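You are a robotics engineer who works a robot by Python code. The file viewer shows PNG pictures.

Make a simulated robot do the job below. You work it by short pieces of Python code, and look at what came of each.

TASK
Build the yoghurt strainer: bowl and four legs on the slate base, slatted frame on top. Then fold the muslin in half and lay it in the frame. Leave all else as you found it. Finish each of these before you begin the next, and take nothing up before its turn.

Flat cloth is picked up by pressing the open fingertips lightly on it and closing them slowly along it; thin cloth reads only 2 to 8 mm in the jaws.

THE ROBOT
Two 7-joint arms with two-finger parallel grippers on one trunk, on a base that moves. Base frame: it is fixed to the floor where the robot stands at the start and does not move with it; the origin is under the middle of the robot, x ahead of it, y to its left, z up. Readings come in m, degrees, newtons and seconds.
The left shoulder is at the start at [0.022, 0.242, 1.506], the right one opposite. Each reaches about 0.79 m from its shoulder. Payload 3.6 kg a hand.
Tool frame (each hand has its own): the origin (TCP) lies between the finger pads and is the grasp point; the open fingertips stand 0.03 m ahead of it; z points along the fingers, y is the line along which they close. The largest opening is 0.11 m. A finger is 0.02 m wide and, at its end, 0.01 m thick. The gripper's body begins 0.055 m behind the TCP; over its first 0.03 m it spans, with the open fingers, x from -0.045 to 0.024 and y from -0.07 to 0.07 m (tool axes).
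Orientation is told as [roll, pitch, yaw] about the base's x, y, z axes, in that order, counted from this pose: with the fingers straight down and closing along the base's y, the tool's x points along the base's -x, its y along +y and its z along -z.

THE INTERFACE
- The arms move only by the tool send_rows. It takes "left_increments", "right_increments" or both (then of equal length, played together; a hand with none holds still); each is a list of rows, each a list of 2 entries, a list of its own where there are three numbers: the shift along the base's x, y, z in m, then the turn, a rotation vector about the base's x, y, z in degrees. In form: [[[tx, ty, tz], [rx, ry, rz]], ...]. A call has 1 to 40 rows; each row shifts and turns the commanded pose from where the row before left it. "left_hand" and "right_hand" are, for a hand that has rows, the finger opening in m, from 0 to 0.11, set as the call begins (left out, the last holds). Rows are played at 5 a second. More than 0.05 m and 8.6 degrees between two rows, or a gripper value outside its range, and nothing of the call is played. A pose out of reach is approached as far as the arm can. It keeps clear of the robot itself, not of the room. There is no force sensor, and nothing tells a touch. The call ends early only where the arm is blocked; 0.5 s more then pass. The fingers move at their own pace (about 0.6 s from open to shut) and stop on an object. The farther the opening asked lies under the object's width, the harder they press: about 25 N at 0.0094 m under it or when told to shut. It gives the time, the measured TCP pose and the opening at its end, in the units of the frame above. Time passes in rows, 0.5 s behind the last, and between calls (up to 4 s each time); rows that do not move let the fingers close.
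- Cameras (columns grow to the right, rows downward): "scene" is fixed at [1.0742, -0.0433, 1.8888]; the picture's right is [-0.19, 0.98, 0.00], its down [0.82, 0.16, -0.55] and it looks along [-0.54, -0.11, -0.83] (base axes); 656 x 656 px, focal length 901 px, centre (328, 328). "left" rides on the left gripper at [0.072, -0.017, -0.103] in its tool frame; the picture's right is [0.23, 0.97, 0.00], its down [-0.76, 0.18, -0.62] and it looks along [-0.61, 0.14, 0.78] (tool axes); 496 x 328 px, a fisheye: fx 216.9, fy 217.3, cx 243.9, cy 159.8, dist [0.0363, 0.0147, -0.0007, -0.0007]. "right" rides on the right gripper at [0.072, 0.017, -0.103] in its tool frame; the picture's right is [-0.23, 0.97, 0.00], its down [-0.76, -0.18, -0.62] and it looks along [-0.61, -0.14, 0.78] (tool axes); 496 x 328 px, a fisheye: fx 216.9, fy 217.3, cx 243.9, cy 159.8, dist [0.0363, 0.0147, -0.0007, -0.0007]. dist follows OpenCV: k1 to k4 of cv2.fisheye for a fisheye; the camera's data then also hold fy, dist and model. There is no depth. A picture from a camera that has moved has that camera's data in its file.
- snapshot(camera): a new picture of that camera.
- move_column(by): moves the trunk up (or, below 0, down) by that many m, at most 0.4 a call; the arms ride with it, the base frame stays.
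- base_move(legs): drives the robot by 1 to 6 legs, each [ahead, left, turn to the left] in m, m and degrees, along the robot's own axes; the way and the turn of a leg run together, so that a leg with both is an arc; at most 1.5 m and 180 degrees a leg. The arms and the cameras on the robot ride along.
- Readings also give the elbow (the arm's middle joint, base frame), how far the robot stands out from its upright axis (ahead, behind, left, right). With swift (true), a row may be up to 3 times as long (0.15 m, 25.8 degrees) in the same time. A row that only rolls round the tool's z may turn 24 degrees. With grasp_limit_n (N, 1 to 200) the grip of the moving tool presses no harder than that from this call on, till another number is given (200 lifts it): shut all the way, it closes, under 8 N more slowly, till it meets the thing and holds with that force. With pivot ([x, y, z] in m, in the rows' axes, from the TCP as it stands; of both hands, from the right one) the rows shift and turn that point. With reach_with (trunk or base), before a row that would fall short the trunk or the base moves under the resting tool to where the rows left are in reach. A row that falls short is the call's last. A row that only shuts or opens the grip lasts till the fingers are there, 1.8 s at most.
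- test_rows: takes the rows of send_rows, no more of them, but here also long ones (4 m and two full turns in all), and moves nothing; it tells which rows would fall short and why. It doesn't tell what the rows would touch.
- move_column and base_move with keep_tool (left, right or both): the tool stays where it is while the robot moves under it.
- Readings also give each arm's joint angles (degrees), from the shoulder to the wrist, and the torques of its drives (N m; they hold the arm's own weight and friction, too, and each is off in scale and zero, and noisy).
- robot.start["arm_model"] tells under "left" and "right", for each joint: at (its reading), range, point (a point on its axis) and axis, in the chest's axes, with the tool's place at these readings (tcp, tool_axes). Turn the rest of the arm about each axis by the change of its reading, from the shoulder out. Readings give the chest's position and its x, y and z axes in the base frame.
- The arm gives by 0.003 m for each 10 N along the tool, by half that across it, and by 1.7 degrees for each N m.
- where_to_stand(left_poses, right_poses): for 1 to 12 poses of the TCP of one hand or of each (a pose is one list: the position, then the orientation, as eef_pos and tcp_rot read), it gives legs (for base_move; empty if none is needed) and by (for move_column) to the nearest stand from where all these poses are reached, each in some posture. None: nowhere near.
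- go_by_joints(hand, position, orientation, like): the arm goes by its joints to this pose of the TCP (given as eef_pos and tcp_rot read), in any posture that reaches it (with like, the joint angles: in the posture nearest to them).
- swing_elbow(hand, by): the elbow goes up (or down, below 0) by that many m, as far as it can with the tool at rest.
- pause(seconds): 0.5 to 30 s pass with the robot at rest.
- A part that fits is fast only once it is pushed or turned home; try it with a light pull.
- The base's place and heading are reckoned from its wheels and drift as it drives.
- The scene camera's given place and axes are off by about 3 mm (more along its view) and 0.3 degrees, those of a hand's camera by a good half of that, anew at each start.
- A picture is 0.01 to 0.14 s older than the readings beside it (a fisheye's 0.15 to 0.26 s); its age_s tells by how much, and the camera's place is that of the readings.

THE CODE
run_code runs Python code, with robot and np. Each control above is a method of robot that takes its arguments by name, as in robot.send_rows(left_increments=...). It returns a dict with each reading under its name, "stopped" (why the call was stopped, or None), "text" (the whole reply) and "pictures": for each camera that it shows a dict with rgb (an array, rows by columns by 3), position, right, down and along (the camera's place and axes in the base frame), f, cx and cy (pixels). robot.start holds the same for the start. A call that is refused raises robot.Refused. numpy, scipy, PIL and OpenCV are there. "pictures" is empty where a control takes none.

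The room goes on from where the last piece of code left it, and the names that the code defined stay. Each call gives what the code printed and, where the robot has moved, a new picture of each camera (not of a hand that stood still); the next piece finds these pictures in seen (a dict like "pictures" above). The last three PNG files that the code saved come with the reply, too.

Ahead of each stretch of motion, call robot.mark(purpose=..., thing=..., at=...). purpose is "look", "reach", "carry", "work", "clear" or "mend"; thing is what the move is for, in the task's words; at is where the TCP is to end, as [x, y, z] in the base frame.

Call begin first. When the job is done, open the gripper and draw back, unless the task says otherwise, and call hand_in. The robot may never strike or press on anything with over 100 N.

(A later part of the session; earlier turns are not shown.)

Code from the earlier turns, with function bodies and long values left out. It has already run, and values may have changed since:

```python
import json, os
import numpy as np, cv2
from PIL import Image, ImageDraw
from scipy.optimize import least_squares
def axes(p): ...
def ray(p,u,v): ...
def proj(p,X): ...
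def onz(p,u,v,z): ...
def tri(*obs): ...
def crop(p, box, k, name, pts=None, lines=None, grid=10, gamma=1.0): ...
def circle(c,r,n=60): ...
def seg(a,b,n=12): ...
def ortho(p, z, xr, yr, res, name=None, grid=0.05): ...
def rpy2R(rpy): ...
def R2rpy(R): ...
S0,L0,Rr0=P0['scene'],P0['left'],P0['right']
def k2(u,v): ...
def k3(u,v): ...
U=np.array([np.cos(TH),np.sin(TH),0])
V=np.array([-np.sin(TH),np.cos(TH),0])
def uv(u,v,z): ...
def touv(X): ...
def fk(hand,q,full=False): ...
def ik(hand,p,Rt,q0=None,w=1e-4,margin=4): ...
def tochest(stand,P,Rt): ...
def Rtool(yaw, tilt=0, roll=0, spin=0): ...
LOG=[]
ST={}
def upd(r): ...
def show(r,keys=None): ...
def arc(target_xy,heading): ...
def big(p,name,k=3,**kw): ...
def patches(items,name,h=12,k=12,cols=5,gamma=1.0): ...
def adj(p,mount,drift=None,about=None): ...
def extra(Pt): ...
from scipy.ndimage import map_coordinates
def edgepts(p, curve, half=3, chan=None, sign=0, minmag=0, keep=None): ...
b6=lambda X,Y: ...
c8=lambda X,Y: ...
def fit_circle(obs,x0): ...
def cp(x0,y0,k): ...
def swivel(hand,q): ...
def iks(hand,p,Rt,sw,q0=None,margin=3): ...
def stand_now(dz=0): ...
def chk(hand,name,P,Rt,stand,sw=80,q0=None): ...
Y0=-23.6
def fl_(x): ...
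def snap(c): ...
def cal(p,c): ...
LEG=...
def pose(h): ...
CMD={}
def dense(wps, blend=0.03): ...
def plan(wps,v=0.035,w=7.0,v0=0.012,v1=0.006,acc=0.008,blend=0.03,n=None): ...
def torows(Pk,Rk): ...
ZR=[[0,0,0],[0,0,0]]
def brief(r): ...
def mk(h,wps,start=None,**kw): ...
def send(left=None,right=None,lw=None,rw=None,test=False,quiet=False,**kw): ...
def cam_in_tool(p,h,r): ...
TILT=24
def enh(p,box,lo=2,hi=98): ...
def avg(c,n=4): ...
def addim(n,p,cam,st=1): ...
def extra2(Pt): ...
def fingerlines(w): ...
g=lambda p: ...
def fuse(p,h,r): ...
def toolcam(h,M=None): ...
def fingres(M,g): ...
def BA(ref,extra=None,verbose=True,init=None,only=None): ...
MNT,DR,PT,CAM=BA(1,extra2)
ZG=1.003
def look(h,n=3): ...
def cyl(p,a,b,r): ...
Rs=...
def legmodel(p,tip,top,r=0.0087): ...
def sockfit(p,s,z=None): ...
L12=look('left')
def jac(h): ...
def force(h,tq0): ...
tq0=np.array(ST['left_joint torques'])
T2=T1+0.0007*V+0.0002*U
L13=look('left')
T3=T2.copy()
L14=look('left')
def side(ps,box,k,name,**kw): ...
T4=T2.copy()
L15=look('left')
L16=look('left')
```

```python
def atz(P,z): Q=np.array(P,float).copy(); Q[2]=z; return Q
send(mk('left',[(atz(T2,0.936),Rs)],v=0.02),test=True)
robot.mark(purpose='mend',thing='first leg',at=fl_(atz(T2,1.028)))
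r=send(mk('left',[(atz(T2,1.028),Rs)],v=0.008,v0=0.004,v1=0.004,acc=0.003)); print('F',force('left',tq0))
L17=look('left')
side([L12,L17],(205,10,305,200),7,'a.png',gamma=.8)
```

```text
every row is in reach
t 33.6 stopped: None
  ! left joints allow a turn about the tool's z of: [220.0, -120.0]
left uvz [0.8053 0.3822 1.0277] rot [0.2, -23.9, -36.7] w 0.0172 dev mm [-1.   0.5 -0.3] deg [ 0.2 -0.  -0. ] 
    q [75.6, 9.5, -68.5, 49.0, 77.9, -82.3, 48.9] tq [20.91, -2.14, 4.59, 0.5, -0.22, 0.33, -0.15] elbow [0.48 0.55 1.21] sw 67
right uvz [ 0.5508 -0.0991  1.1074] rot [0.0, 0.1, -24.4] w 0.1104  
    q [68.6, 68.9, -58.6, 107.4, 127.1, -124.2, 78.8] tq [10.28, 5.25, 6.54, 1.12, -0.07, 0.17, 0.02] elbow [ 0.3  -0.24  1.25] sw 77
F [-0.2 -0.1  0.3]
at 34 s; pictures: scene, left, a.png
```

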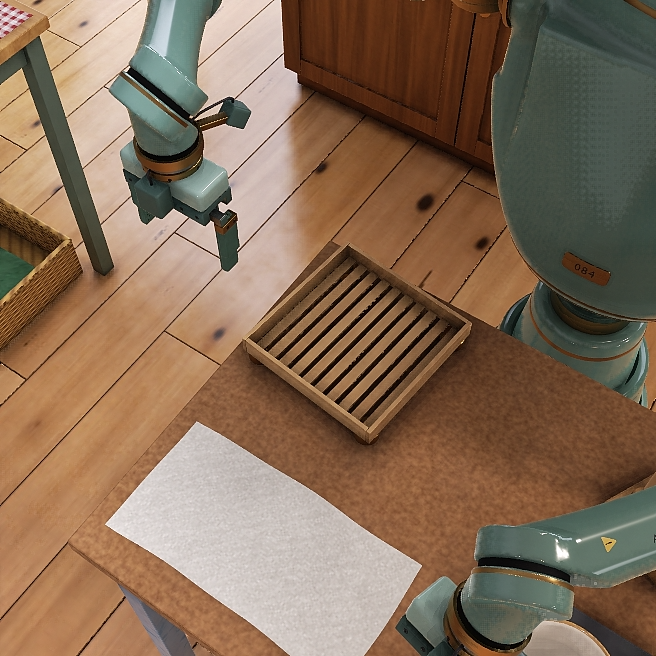

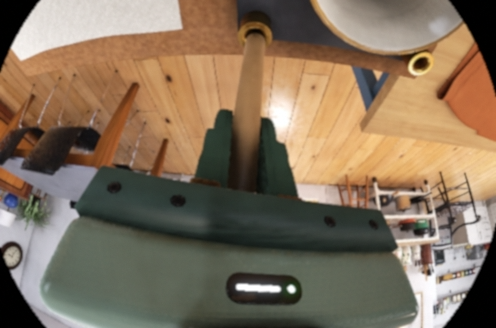

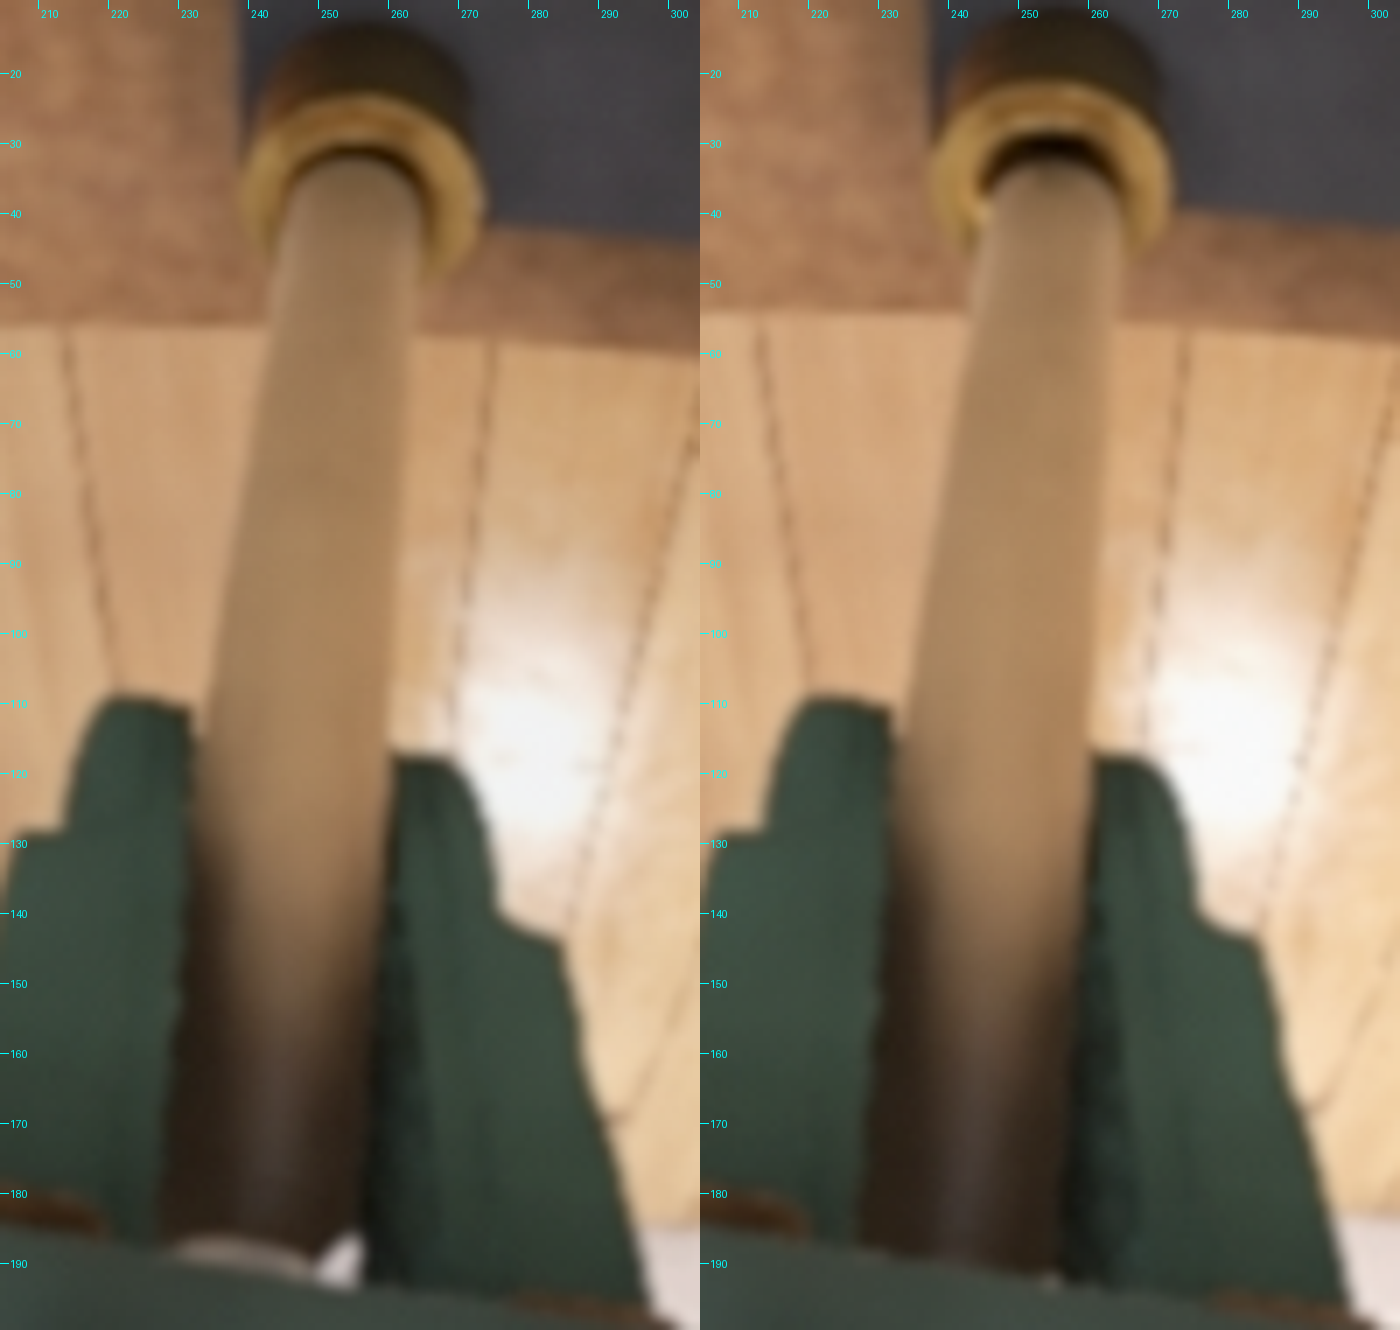

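```python
T2b=T2-0.0004*V
robot.mark(purpose='work',thing='first leg',at=fl_(atz(T2b,0.968)))
r=send(mk('left',[(atz(T2b,0.968),Rs)],v=0.007,v0=0.005,v1=0.004,acc=0.003)); print('F',force('left',tq0))
L18=look('left')
side([L15,L18],(205,10,305,200),7,'a.png',gamma=.8)
```

```text
t 35.9 stopped: None
  ! left joints allow a turn about the tool's z of: [210.0, -130.0]
left uvz [0.8061 0.3813 0.9781] rot [0.0, -24.4, -36.7] w 0.0177 dev mm [-0.3  0.  10.1] deg [-0.2 -0.3 -0.1] 
    q [72.6, 7.2, -71.1, 42.5, 75.0, -73.2, 43.9] tq [8.73, -0.16, -0.14, -2.13, 0.14, -0.63, -0.11] elbow [0.48 0.54 1.19] sw 69
right uvz [ 0.5491 -0.1001  1.1075] rot [0.0, 0.0, -24.4] w 0.1104  
    q [68.7, 69.0, -58.6, 107.5, 127.3, -124.3, 78.9] tq [10.79, 5.25, 6.65, 1.26, -0.02, 0.1, 0.03] elbow [ 0.3  -0.24  1.25] sw 77
F [  0.5   0.6 -19.5]
at 36 s; pictures: scene, left, a.png
```

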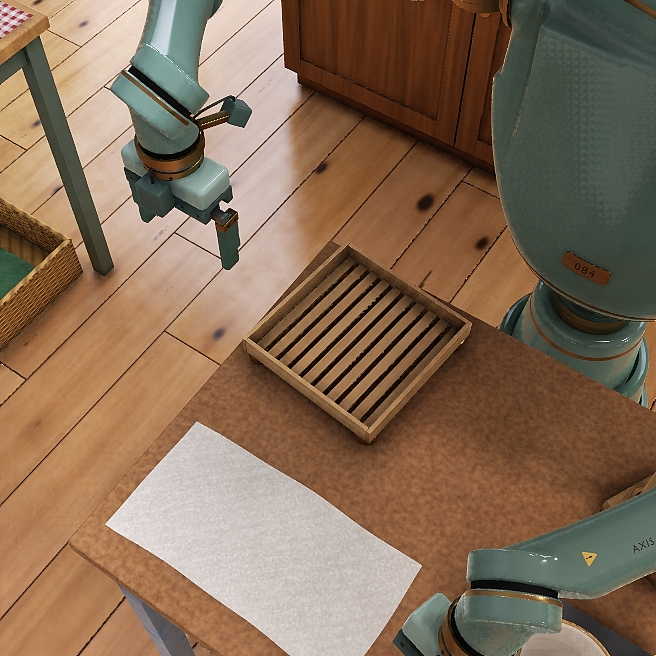

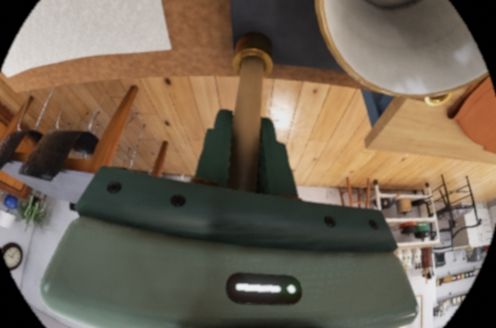

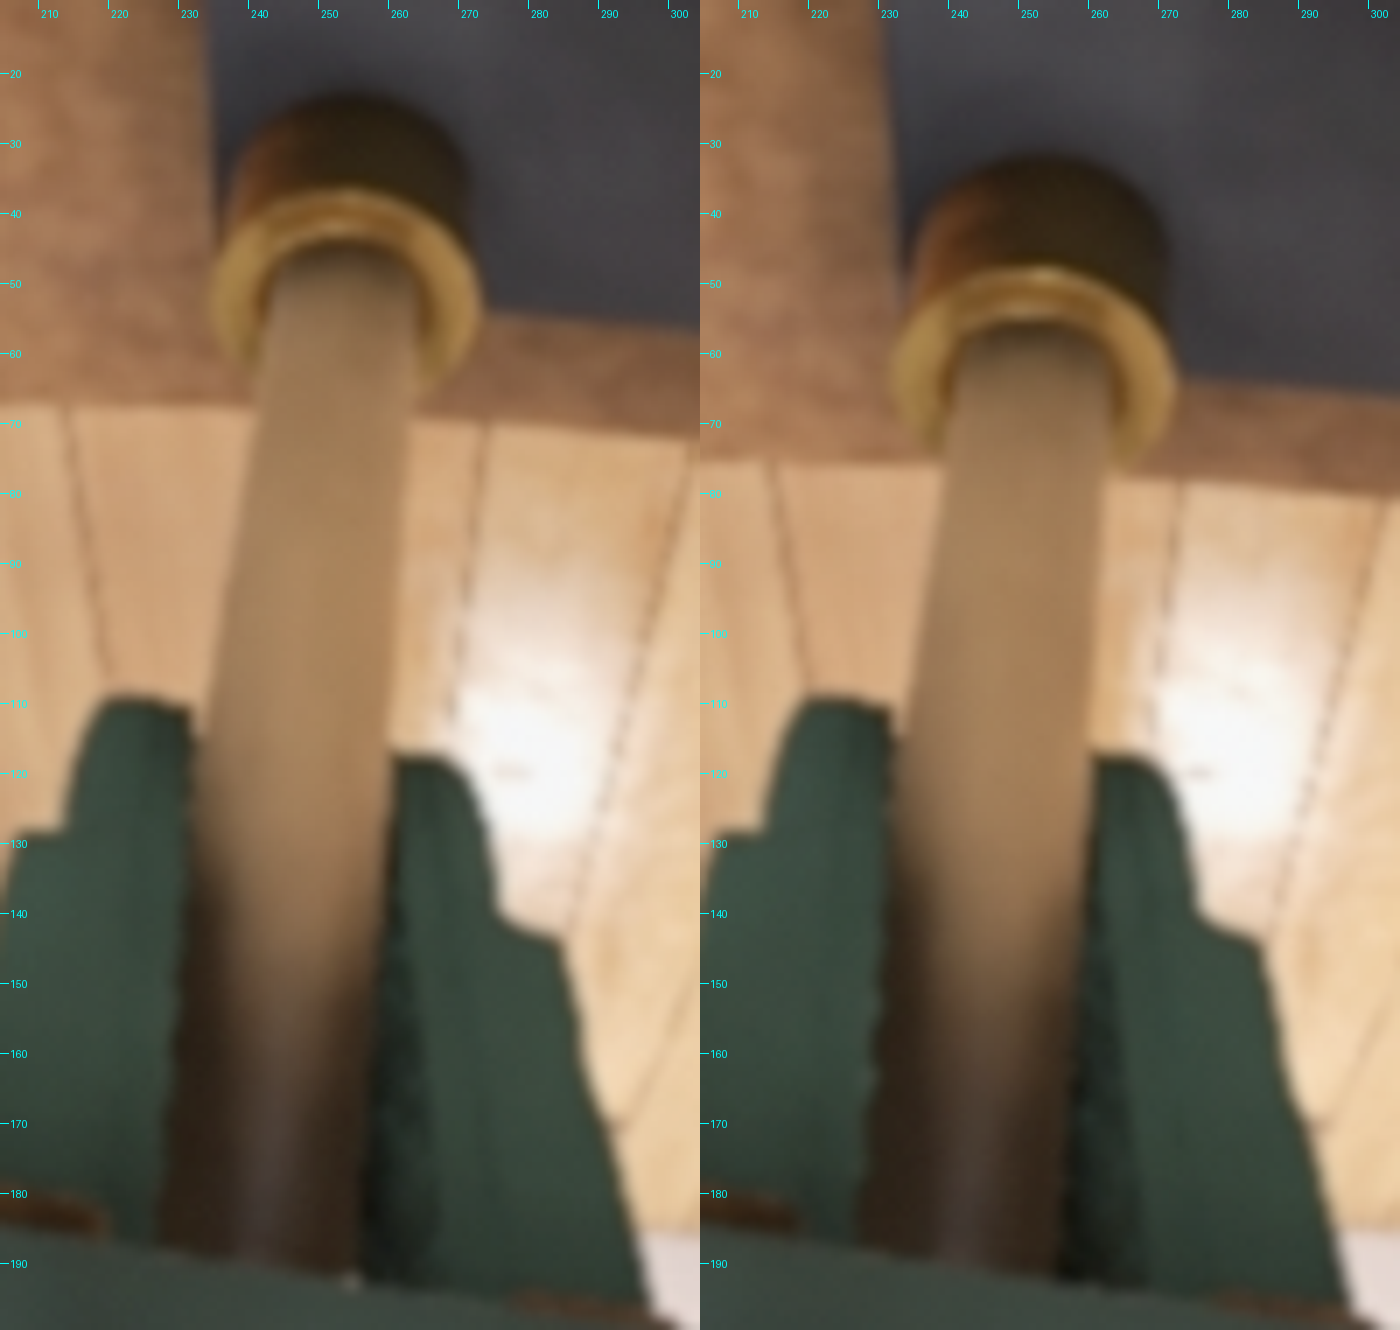

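```python
robot.mark(purpose='work',thing='first leg',at=fl_(atz(T2b,0.940)))
r=send(mk('left',[(atz(T2b,0.940),Rs)],v=0.006,v0=0.005,v1=0.003,acc=0.002)); print('F',force('left',tq0))
L19=look('left')
side([L18,L19],(205,10,305,200),7,'a.png',gamma=.8)
```

```text
t 37.3 stopped: None
  ! left joints allow a turn about the tool's z of: [210.0, -130.0]
left uvz [0.8059 0.3812 0.9647] rot [0.5, -25.0, -36.9] w 0.0173 dev mm [-0.4 -0.  24.7] deg [-0.2 -1.1 -0.1] 
    q [71.7, 4.9, -71.0, 37.5, 73.4, -69.5, 40.6] tq [-6.82, -2.21, -4.55, -5.59, 1.26, -1.23, -0.12] elbow [0.48 0.53 1.18] sw 68
right uvz [ 0.5467 -0.0997  1.1082] rot [0.0, -0.2, -24.4] w 0.1104  
    q [68.6, 69.0, -58.6, 107.5, 127.2, -124.3, 78.9] tq [10.14, 4.82, 6.53, 1.3, -0.07, 0.17, 0.04] elbow [ 0.3  -0.24  1.25] sw 77
F [  3.4  -4.2 -46.2]
at 37 s; pictures: scene, left, a.png
```

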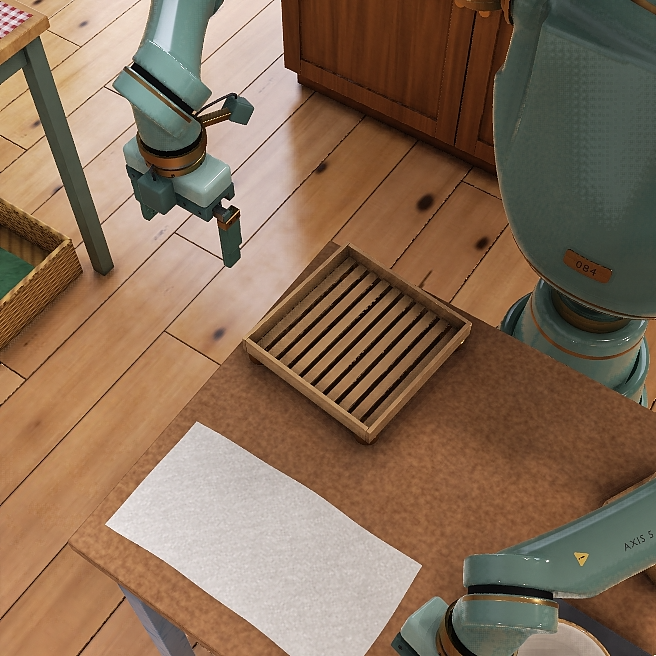

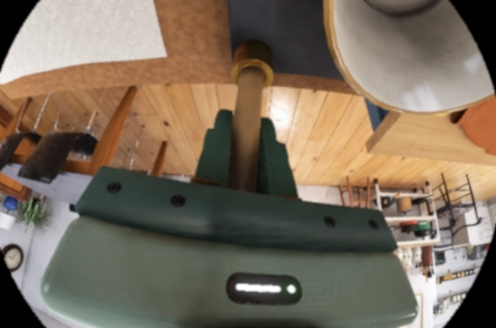

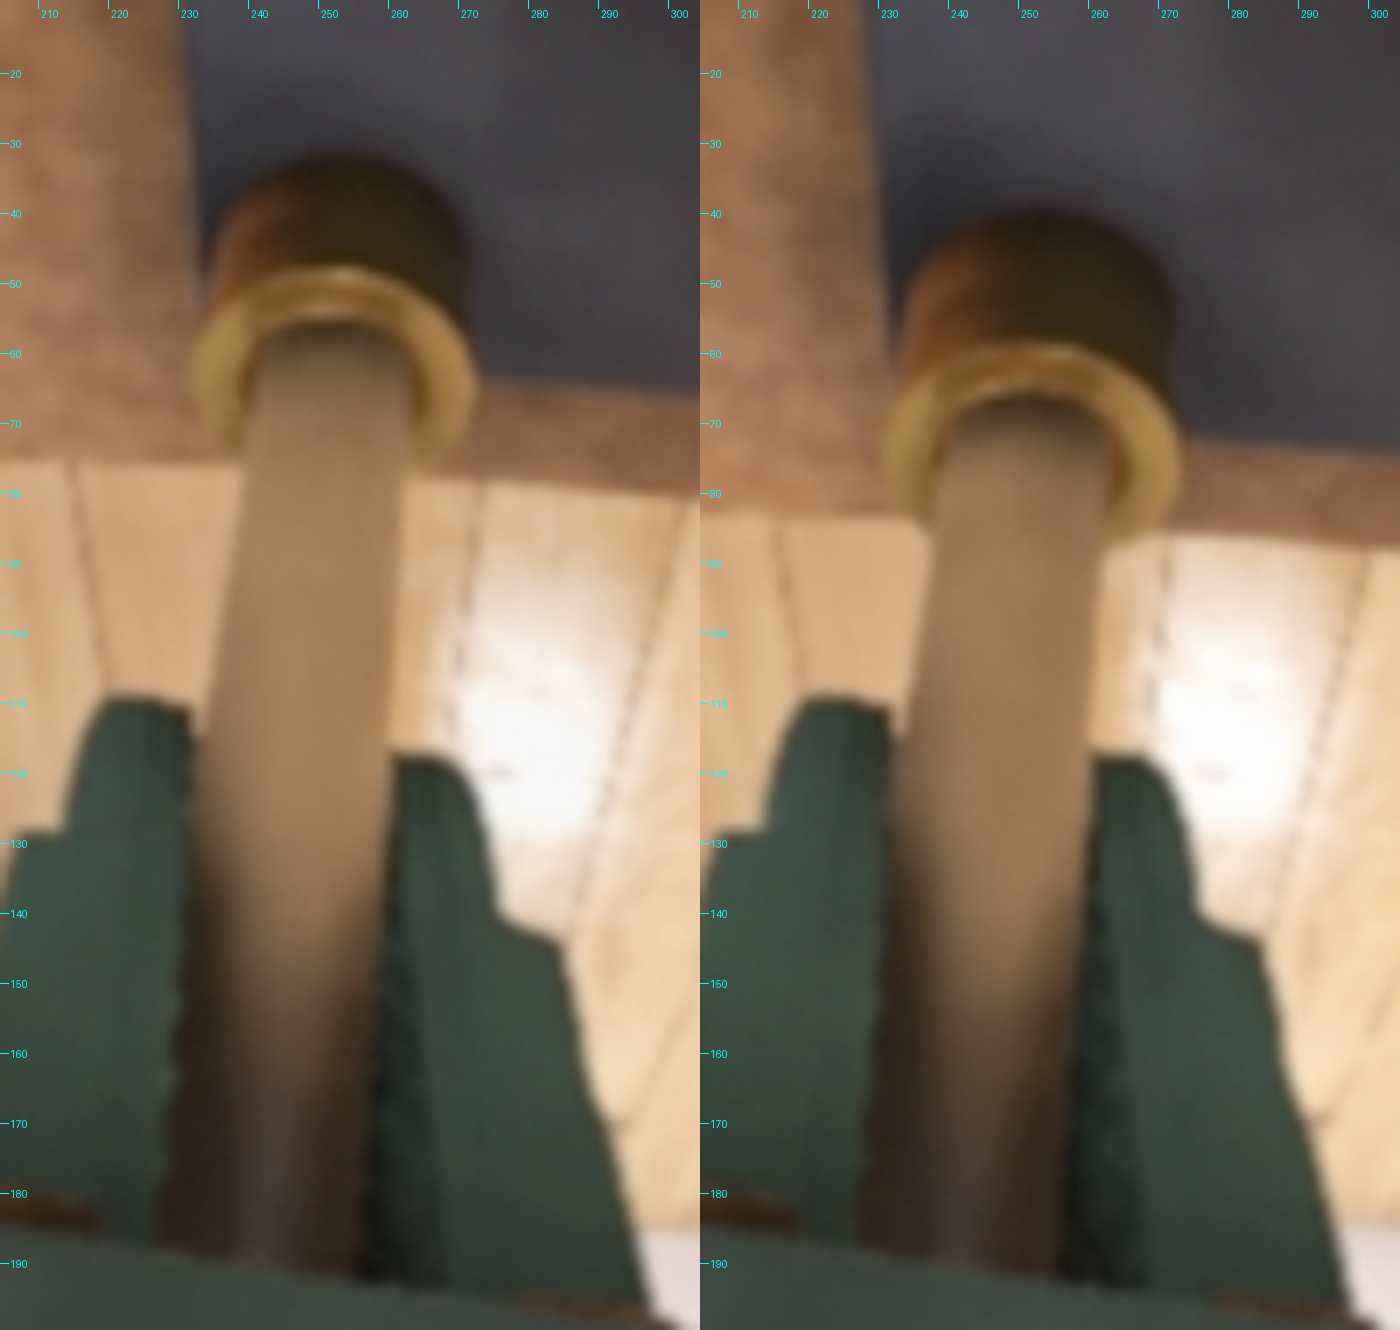

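```python
robot.mark(purpose='work',thing='first leg',at=fl_(atz(T2b,0.979)))
r=send(mk('left',[(atz(T2b,0.979),Rs)],v=0.008,v0=0.006,v1=0.003,acc=0.002)); print('F',force('left',tq0))
L20=look('left')
side([L19,L20],(205,10,305,200),7,'a.png',gamma=.8)
```

```text
t 38.8 stopped: None
  ! left joints allow a turn about the tool's z of: [210.0, -130.0]
left uvz [0.8066 0.3816 0.9789] rot [0.1, -24.1, -36.7] w 0.0173 dev mm [ 0.3  0.4 -0.1] deg [ 0.  -0.1 -0.1] 
    q [72.4, 7.3, -70.0, 43.0, 74.5, -74.1, 44.2] tq [20.29, -1.36, 3.44, 0.5, -0.49, 0.1, -0.14] elbow [0.48 0.54 1.19] sw 67
right uvz [ 0.5513 -0.0993  1.1066] rot [0.0, 0.1, -24.4] w 0.1104  
    q [68.9, 69.0, -58.6, 107.5, 127.4, -124.4, 79.0] tq [9.83, 4.66, 6.64, 1.11, -0.11, 0.17, 0.02] elbow [ 0.3  -0.24  1.25] sw 77
F [-0.2  1.  -0.8]
at 39 s; pictures: scene, right, left, a.png
```

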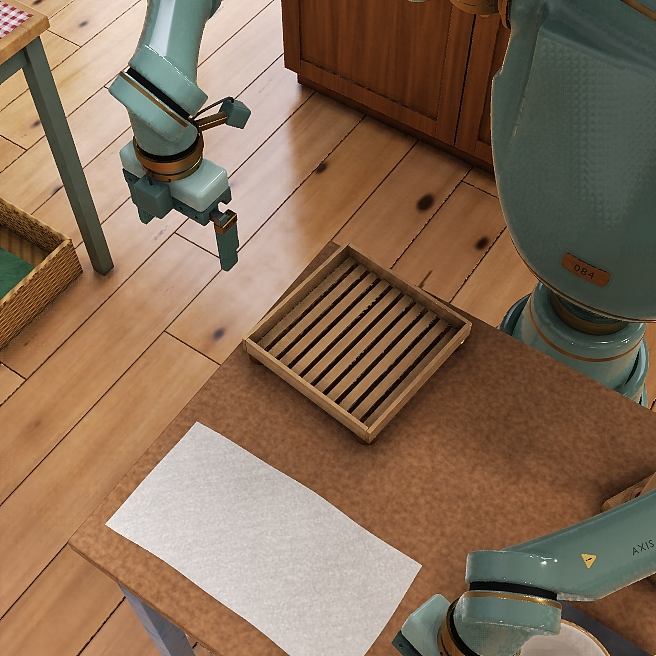

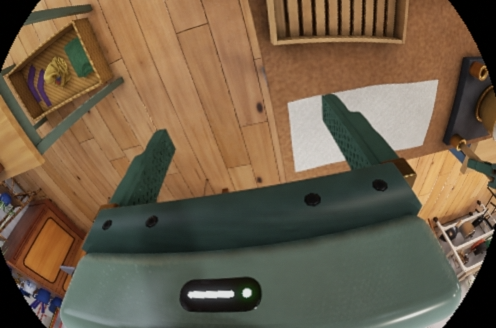

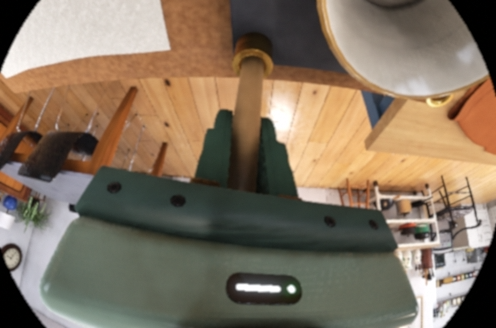

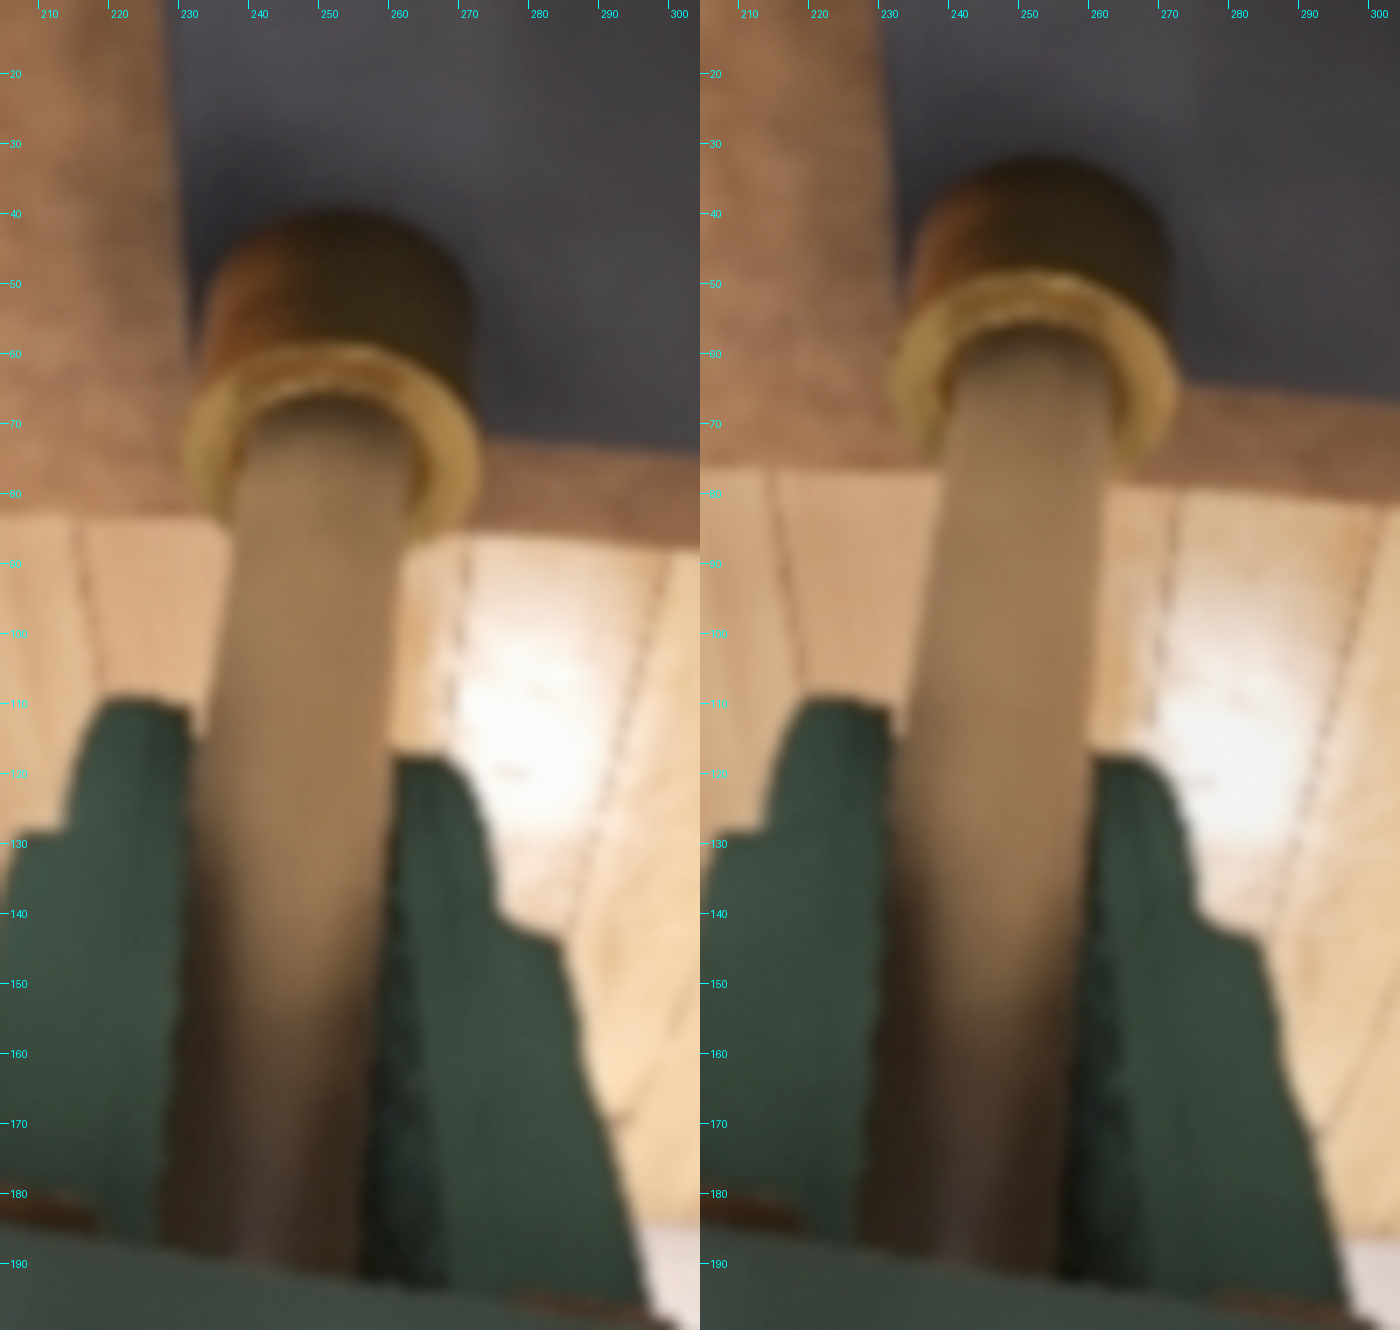

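```python
# socket height from the left pictures: fit the rim, then the foot circle
for nm,p in(('L13',L13),('L15',L15),('L20',L20),('L17',L17)):
    s=PT['sFR']+0.002*U
    cv=circle(s,0.0165,120); q=proj(p,cv); cc=proj(p,s)[0]
    c=s.copy()
    for it in range(3):
        cv=circle(c,0.0165,120); cc=proj(p,c)[0]
        pts=edgepts(p,cv,half=3.5,chan=[.5,.5,-.6],minmag=4,keep=lambda u,v:v<cc[1]+2)
        X=np.array([onz(p,*q,c[2]) for q in pts])
        o=least_squares(lambda x:(np.linalg.norm(X[:,:2]-x[:2],axis=1)-0.0165)*1000,c[:2],loss='cauchy',f_scale=.3,x_scale=.001); c[:2]=o.x
    fw=c-p['position']; fw[2]=0; fw/=np.linalg.norm(fw)
    zs=np.arange(0.862,0.885,0.0005); q=proj(p,[atz(c-fw*0.0165,z) for z in zs]); gI=p['rgb'][...,2].astype(float)
    pr=np.mean([map_coordinates(gI,[q[:,1],q[:,0]+k],order=1) for k in(-2,-1,0,1,2)],0)
    print(nm,touv(c),'foot z',zs[np.argmin(np.gradient(pr))])
tp=L17; t=np.array(LOG[-4]['left_eef_pos']); print(t)
crop(enh(L17,(235,20,275,60),1,99),(230,10,280,70),16,'a.png',grid=5,lines=legmodel(L17,t-[0,0,.122],t))
crop(S0,(485,552,527,598),18,'b.png',gamma=0.4,grid=5)
```

```text
L13 [0.8059 0.382  0.8977] foot z 0.8719999999999989
L15 [0.8071 0.3827 0.8977] foot z 0.870999999999999
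L20 [0.8071 0.3816 0.8977] foot z 0.870999999999999
L17 [0.8066 0.3821 0.8977] foot z 0.8724999999999988
[0.891  0.0278 1.0277]
at 39 s; pictures: a.png, b.png
```

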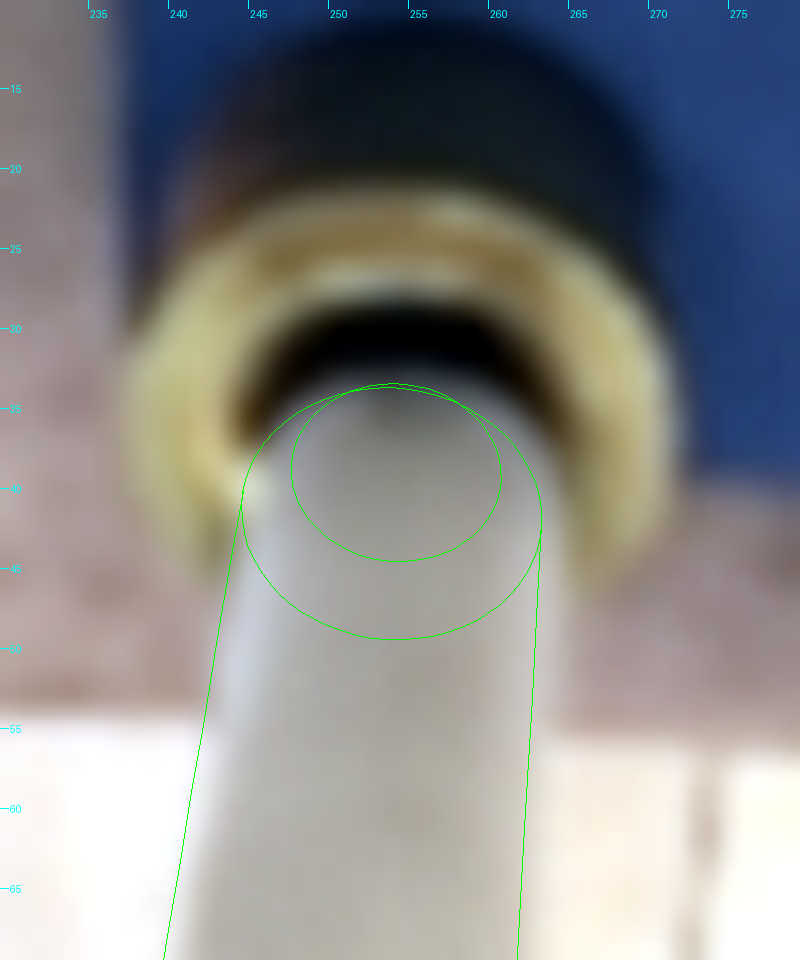

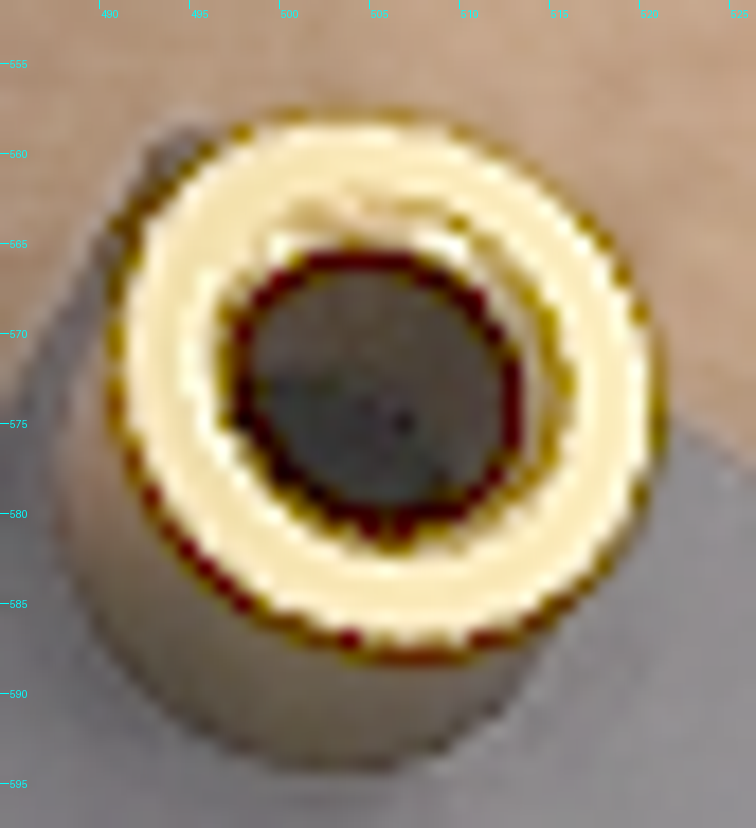

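```python
robot.mark(purpose='work',thing='first leg',at=fl_(atz(T2b,0.964)))
r=send(mk('left',[(atz(T2b,0.964),Rs)],v=0.006,v0=0.005,v1=0.003,acc=0.003)); print('F',force('left',tq0))
Rc=Rtool(Y0-90,TILT); GC=atz(LEG['C'],ZG); preC=GC-Rc[:,2]*0.078
p0=CMD['left'][0]; back=p0-Rs[:,2]*0.10
robot.mark(purpose='clear',thing='first leg',at=fl_(back))
r=send([ZR],lw=0.036,quiet=True)
wps=[(back,Rs,0.03),(uv(0.60,0.52,1.10),Rtool(Y0-55,TILT),0.08),(preC,Rc,0.02),(GC,Rc)]
rows=mk('left',wps,v=0.038,w=7.5,v0=0.008); print(len(rows))
if send(rows,test=True):
    robot.mark(purpose='reach',thing='second leg',at=fl_(GC))
    r=send(rows)
    L21=look('left'); p=L21
    big(p,'a.png',lines=cyl(p,PT['mC'],PT['tC'],0.0087)+cyl(p,PT['sFR'],atz(PT['sFR'],1.022),0.0087))
    R21=look('right'); crop(R21,(440,120,496,190),14,'b.png',grid=5,lines=cyl(R21,PT['sFR']+0.002*U,atz(PT['sFR']+0.002*U,1.022),0.0087))
```

```text
t 39.7 stopped: None
  ! left joints allow a turn about the tool's z of: [210.0, -130.0]
left uvz [0.8065 0.3825 0.9637] rot [0.1, -24.0, -36.7] w 0.0173 dev mm [ 0.2  1.2 -0.3] deg [ 0.1 -0.1 -0.1] 
    q [71.5, 5.8, -70.1, 39.6, 73.5, -71.6, 41.9] tq [20.12, -1.77, 3.42, 0.17, -0.28, 0.09, -0.18] elbow [0.48 0.53 1.18] sw 67
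right uvz [ 0.5509 -0.0994  1.1064] rot [0.0, 0.0, -24.4] w 0.1104  
    q [68.8, 69.0, -58.6, 107.5, 127.4, -124.4, 79.0] tq [10.11, 4.89, 6.48, 1.16, -0.08, 0.23, 0.01] elbow [ 0.3  -0.24  1.25] sw 77
F [-1.1  0.7 -0.8]
19
every row is in reach
t 45.3 stopped: None
  ! left joints allow a turn about the tool's z of: [140.0, -190.0]
left uvz [0.4335 0.555  1.0013] rot [-0.1, -24.0, -113.5] w 0.0363 dev mm [ 1.7  0.9 -1.7] deg [0.  0.1 0.1] 
    q [44.0, 82.3, -64.4, 132.6, 104.8, -68.7, -25.4] tq [7.61, 5.53, 4.84, 0.54, 0.05, 0.5, -0.08] elbow [0.24 0.84 1.25] sw 95
right uvz [ 0.5516 -0.0993  1.1068] rot [0.0, 0.0, -24.4] w 0.1104  
    q [68.7, 69.0, -58.6, 107.5, 127.2, -124.3, 78.9] tq [10.12, 5.1, 6.64, 1.11, -0.09, 0.17, -0.01] elbow [ 0.3  -0.24  1.25] sw 77
at 45 s; pictures: scene, left, a.png, b.png
```

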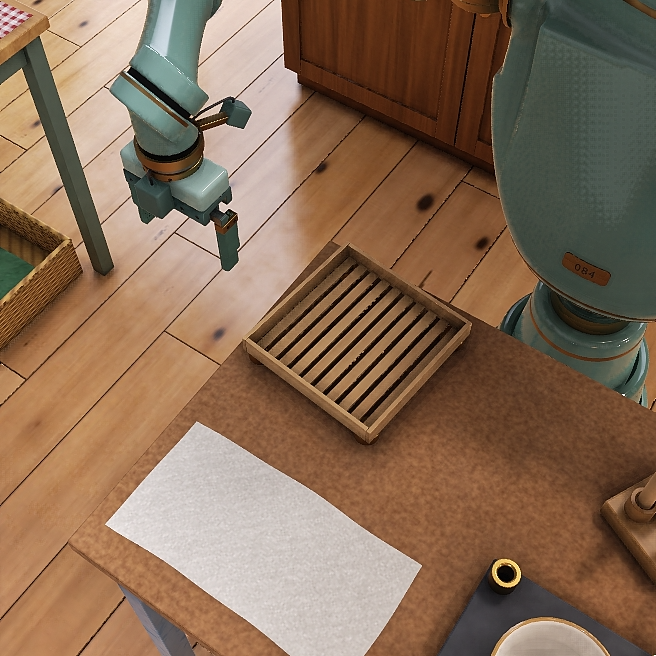

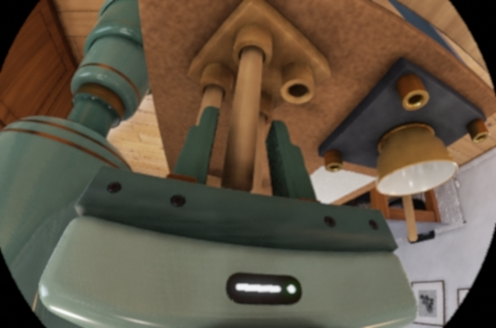

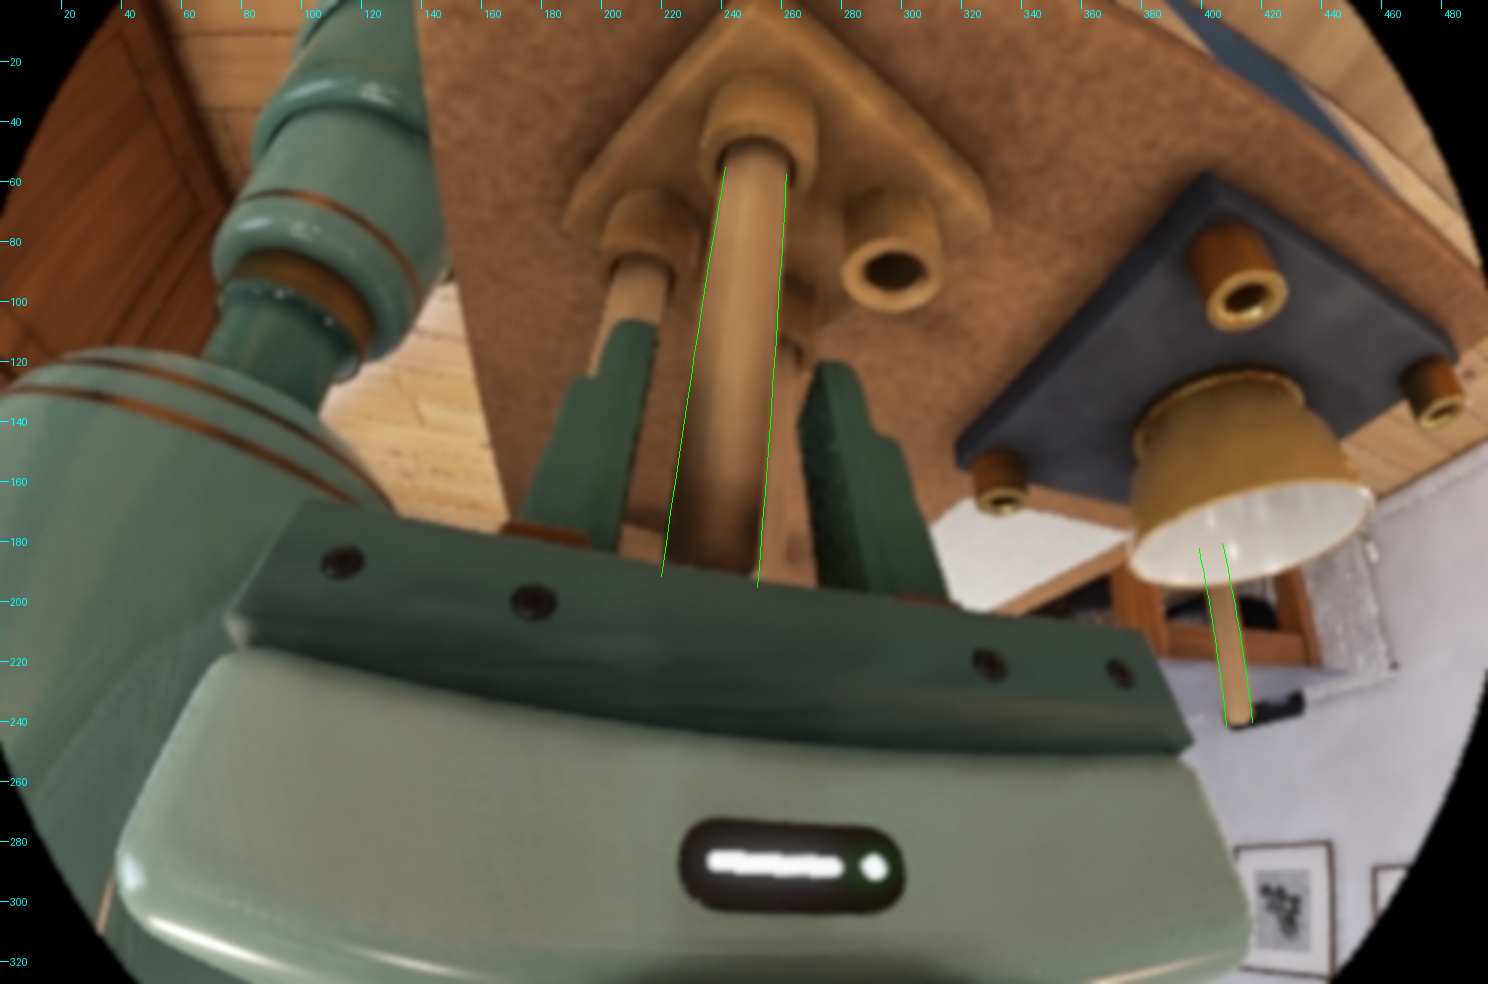

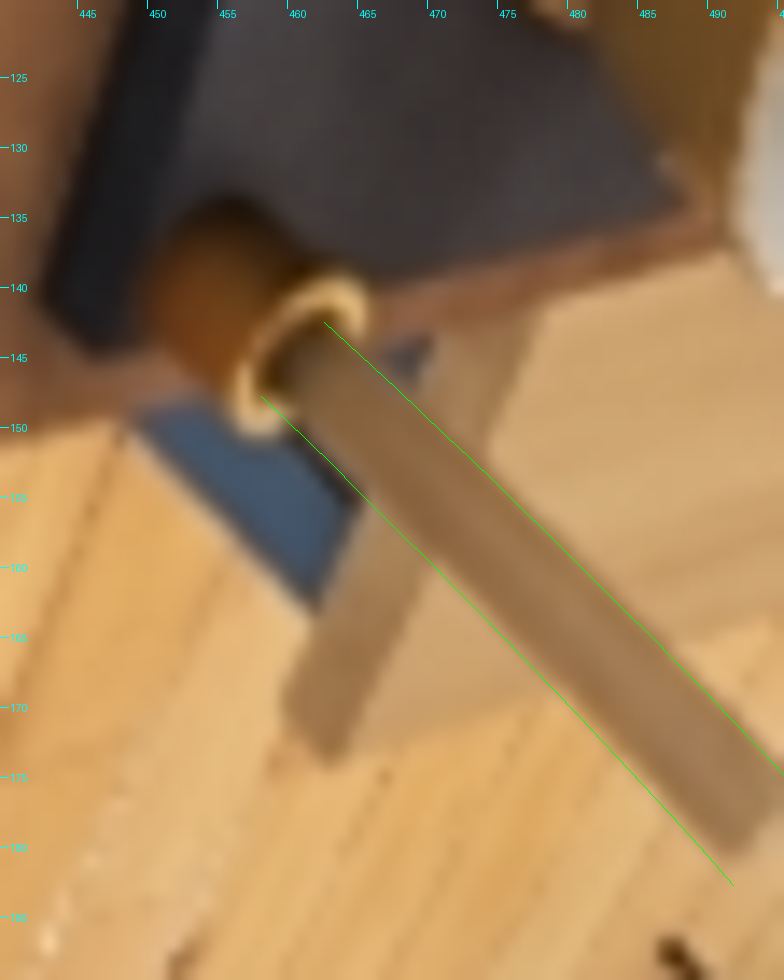

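```python
r=send([ZR],lw=0.0)
L22=look('left'); G2=pose('left')
SFL=uv(0.8064,0.5650,0.8977)
if 0.012<ST['left_width']<0.022:
    Rs2=Rtool(Y0-25,TILT)
    wps=[(GC+[0,0,0.05],Rc,0.0),(atz(GC,1.09)+0.01*U,Rc,0.03),(atz(SFL,1.095),Rs2,0.04),(atz(SFL,1.029),Rs2)]
    rows=mk('left',wps,v=0.035,v0=0.008,v1=0.004,acc=0.006); print(len(rows))
    if send(rows+[[[0,0,-0.05],[0,0,0]]],test=True):
        robot.mark(purpose='carry',thing='second leg',at=fl_(atz(SFL,0.996)))
        r=send(rows)
        L23=look('left'); t,R=pose('left')
        side([L17,L23],(222,5,290,75),11,'a.png',gamma=.8,grid=5)
        side([L22,L23],(205,10,305,200),6,'b.png',gamma=.8)
```

```text
t 45.8 stopped: None
  ! left joints allow a turn about the tool's z of: [140.0, -190.0]
left uvz [0.4326 0.5547 1.001 ] rot [-0.2, -24.0, -113.4] w 0.0171 dev mm [ 0.9  0.6 -2. ] deg [0.1 0.2 0.1] 
    q [43.9, 82.2, -64.4, 132.6, 104.8, -68.7, -25.4] tq [8.7, 5.3, 5.46, -0.2, 0.06, 0.43, -0.1] elbow [0.24 0.84 1.25] sw 95
right uvz [ 0.5515 -0.0993  1.1068] rot [0.0, 0.0, -24.4] w 0.1104  
    q [68.7, 69.0, -58.6, 107.5, 127.2, -124.3, 78.9] tq [10.49, 5.11, 6.5, 1.27, -0.05, 0.15, 0.01] elbow [ 0.3  -0.24  1.25] sw 77
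19
every row is in reach
t 50.2 stopped: None
  ! left joints allow a turn about the tool's z of: [180.0, -150.0]
left uvz [0.8074 0.5652 1.0287] rot [-0.1, -23.9, -48.7] w 0.0171 dev mm [ 1.   0.2 -0.3] deg [ 0.   0.1 -0.1] 
    q [73.4, 30.3, -62.8, 51.8, 92.1, -80.1, 15.0] tq [20.39, 0.51, 4.86, 0.5, -0.03, 0.41, -0.13] elbow [0.45 0.66 1.21] sw 67
right uvz [ 0.5518 -0.0994  1.1067] rot [0.0, 0.1, -24.4] w 0.1104  
    q [68.7, 69.0, -58.6, 107.5, 127.3, -124.3, 78.9] tq [10.28, 5.02, 6.67, 1.18, -0.06, 0.17, 0.03] elbow [ 0.3  -0.24  1.25] sw 77
at 50 s; pictures: scene, left, a.png, b.png
```

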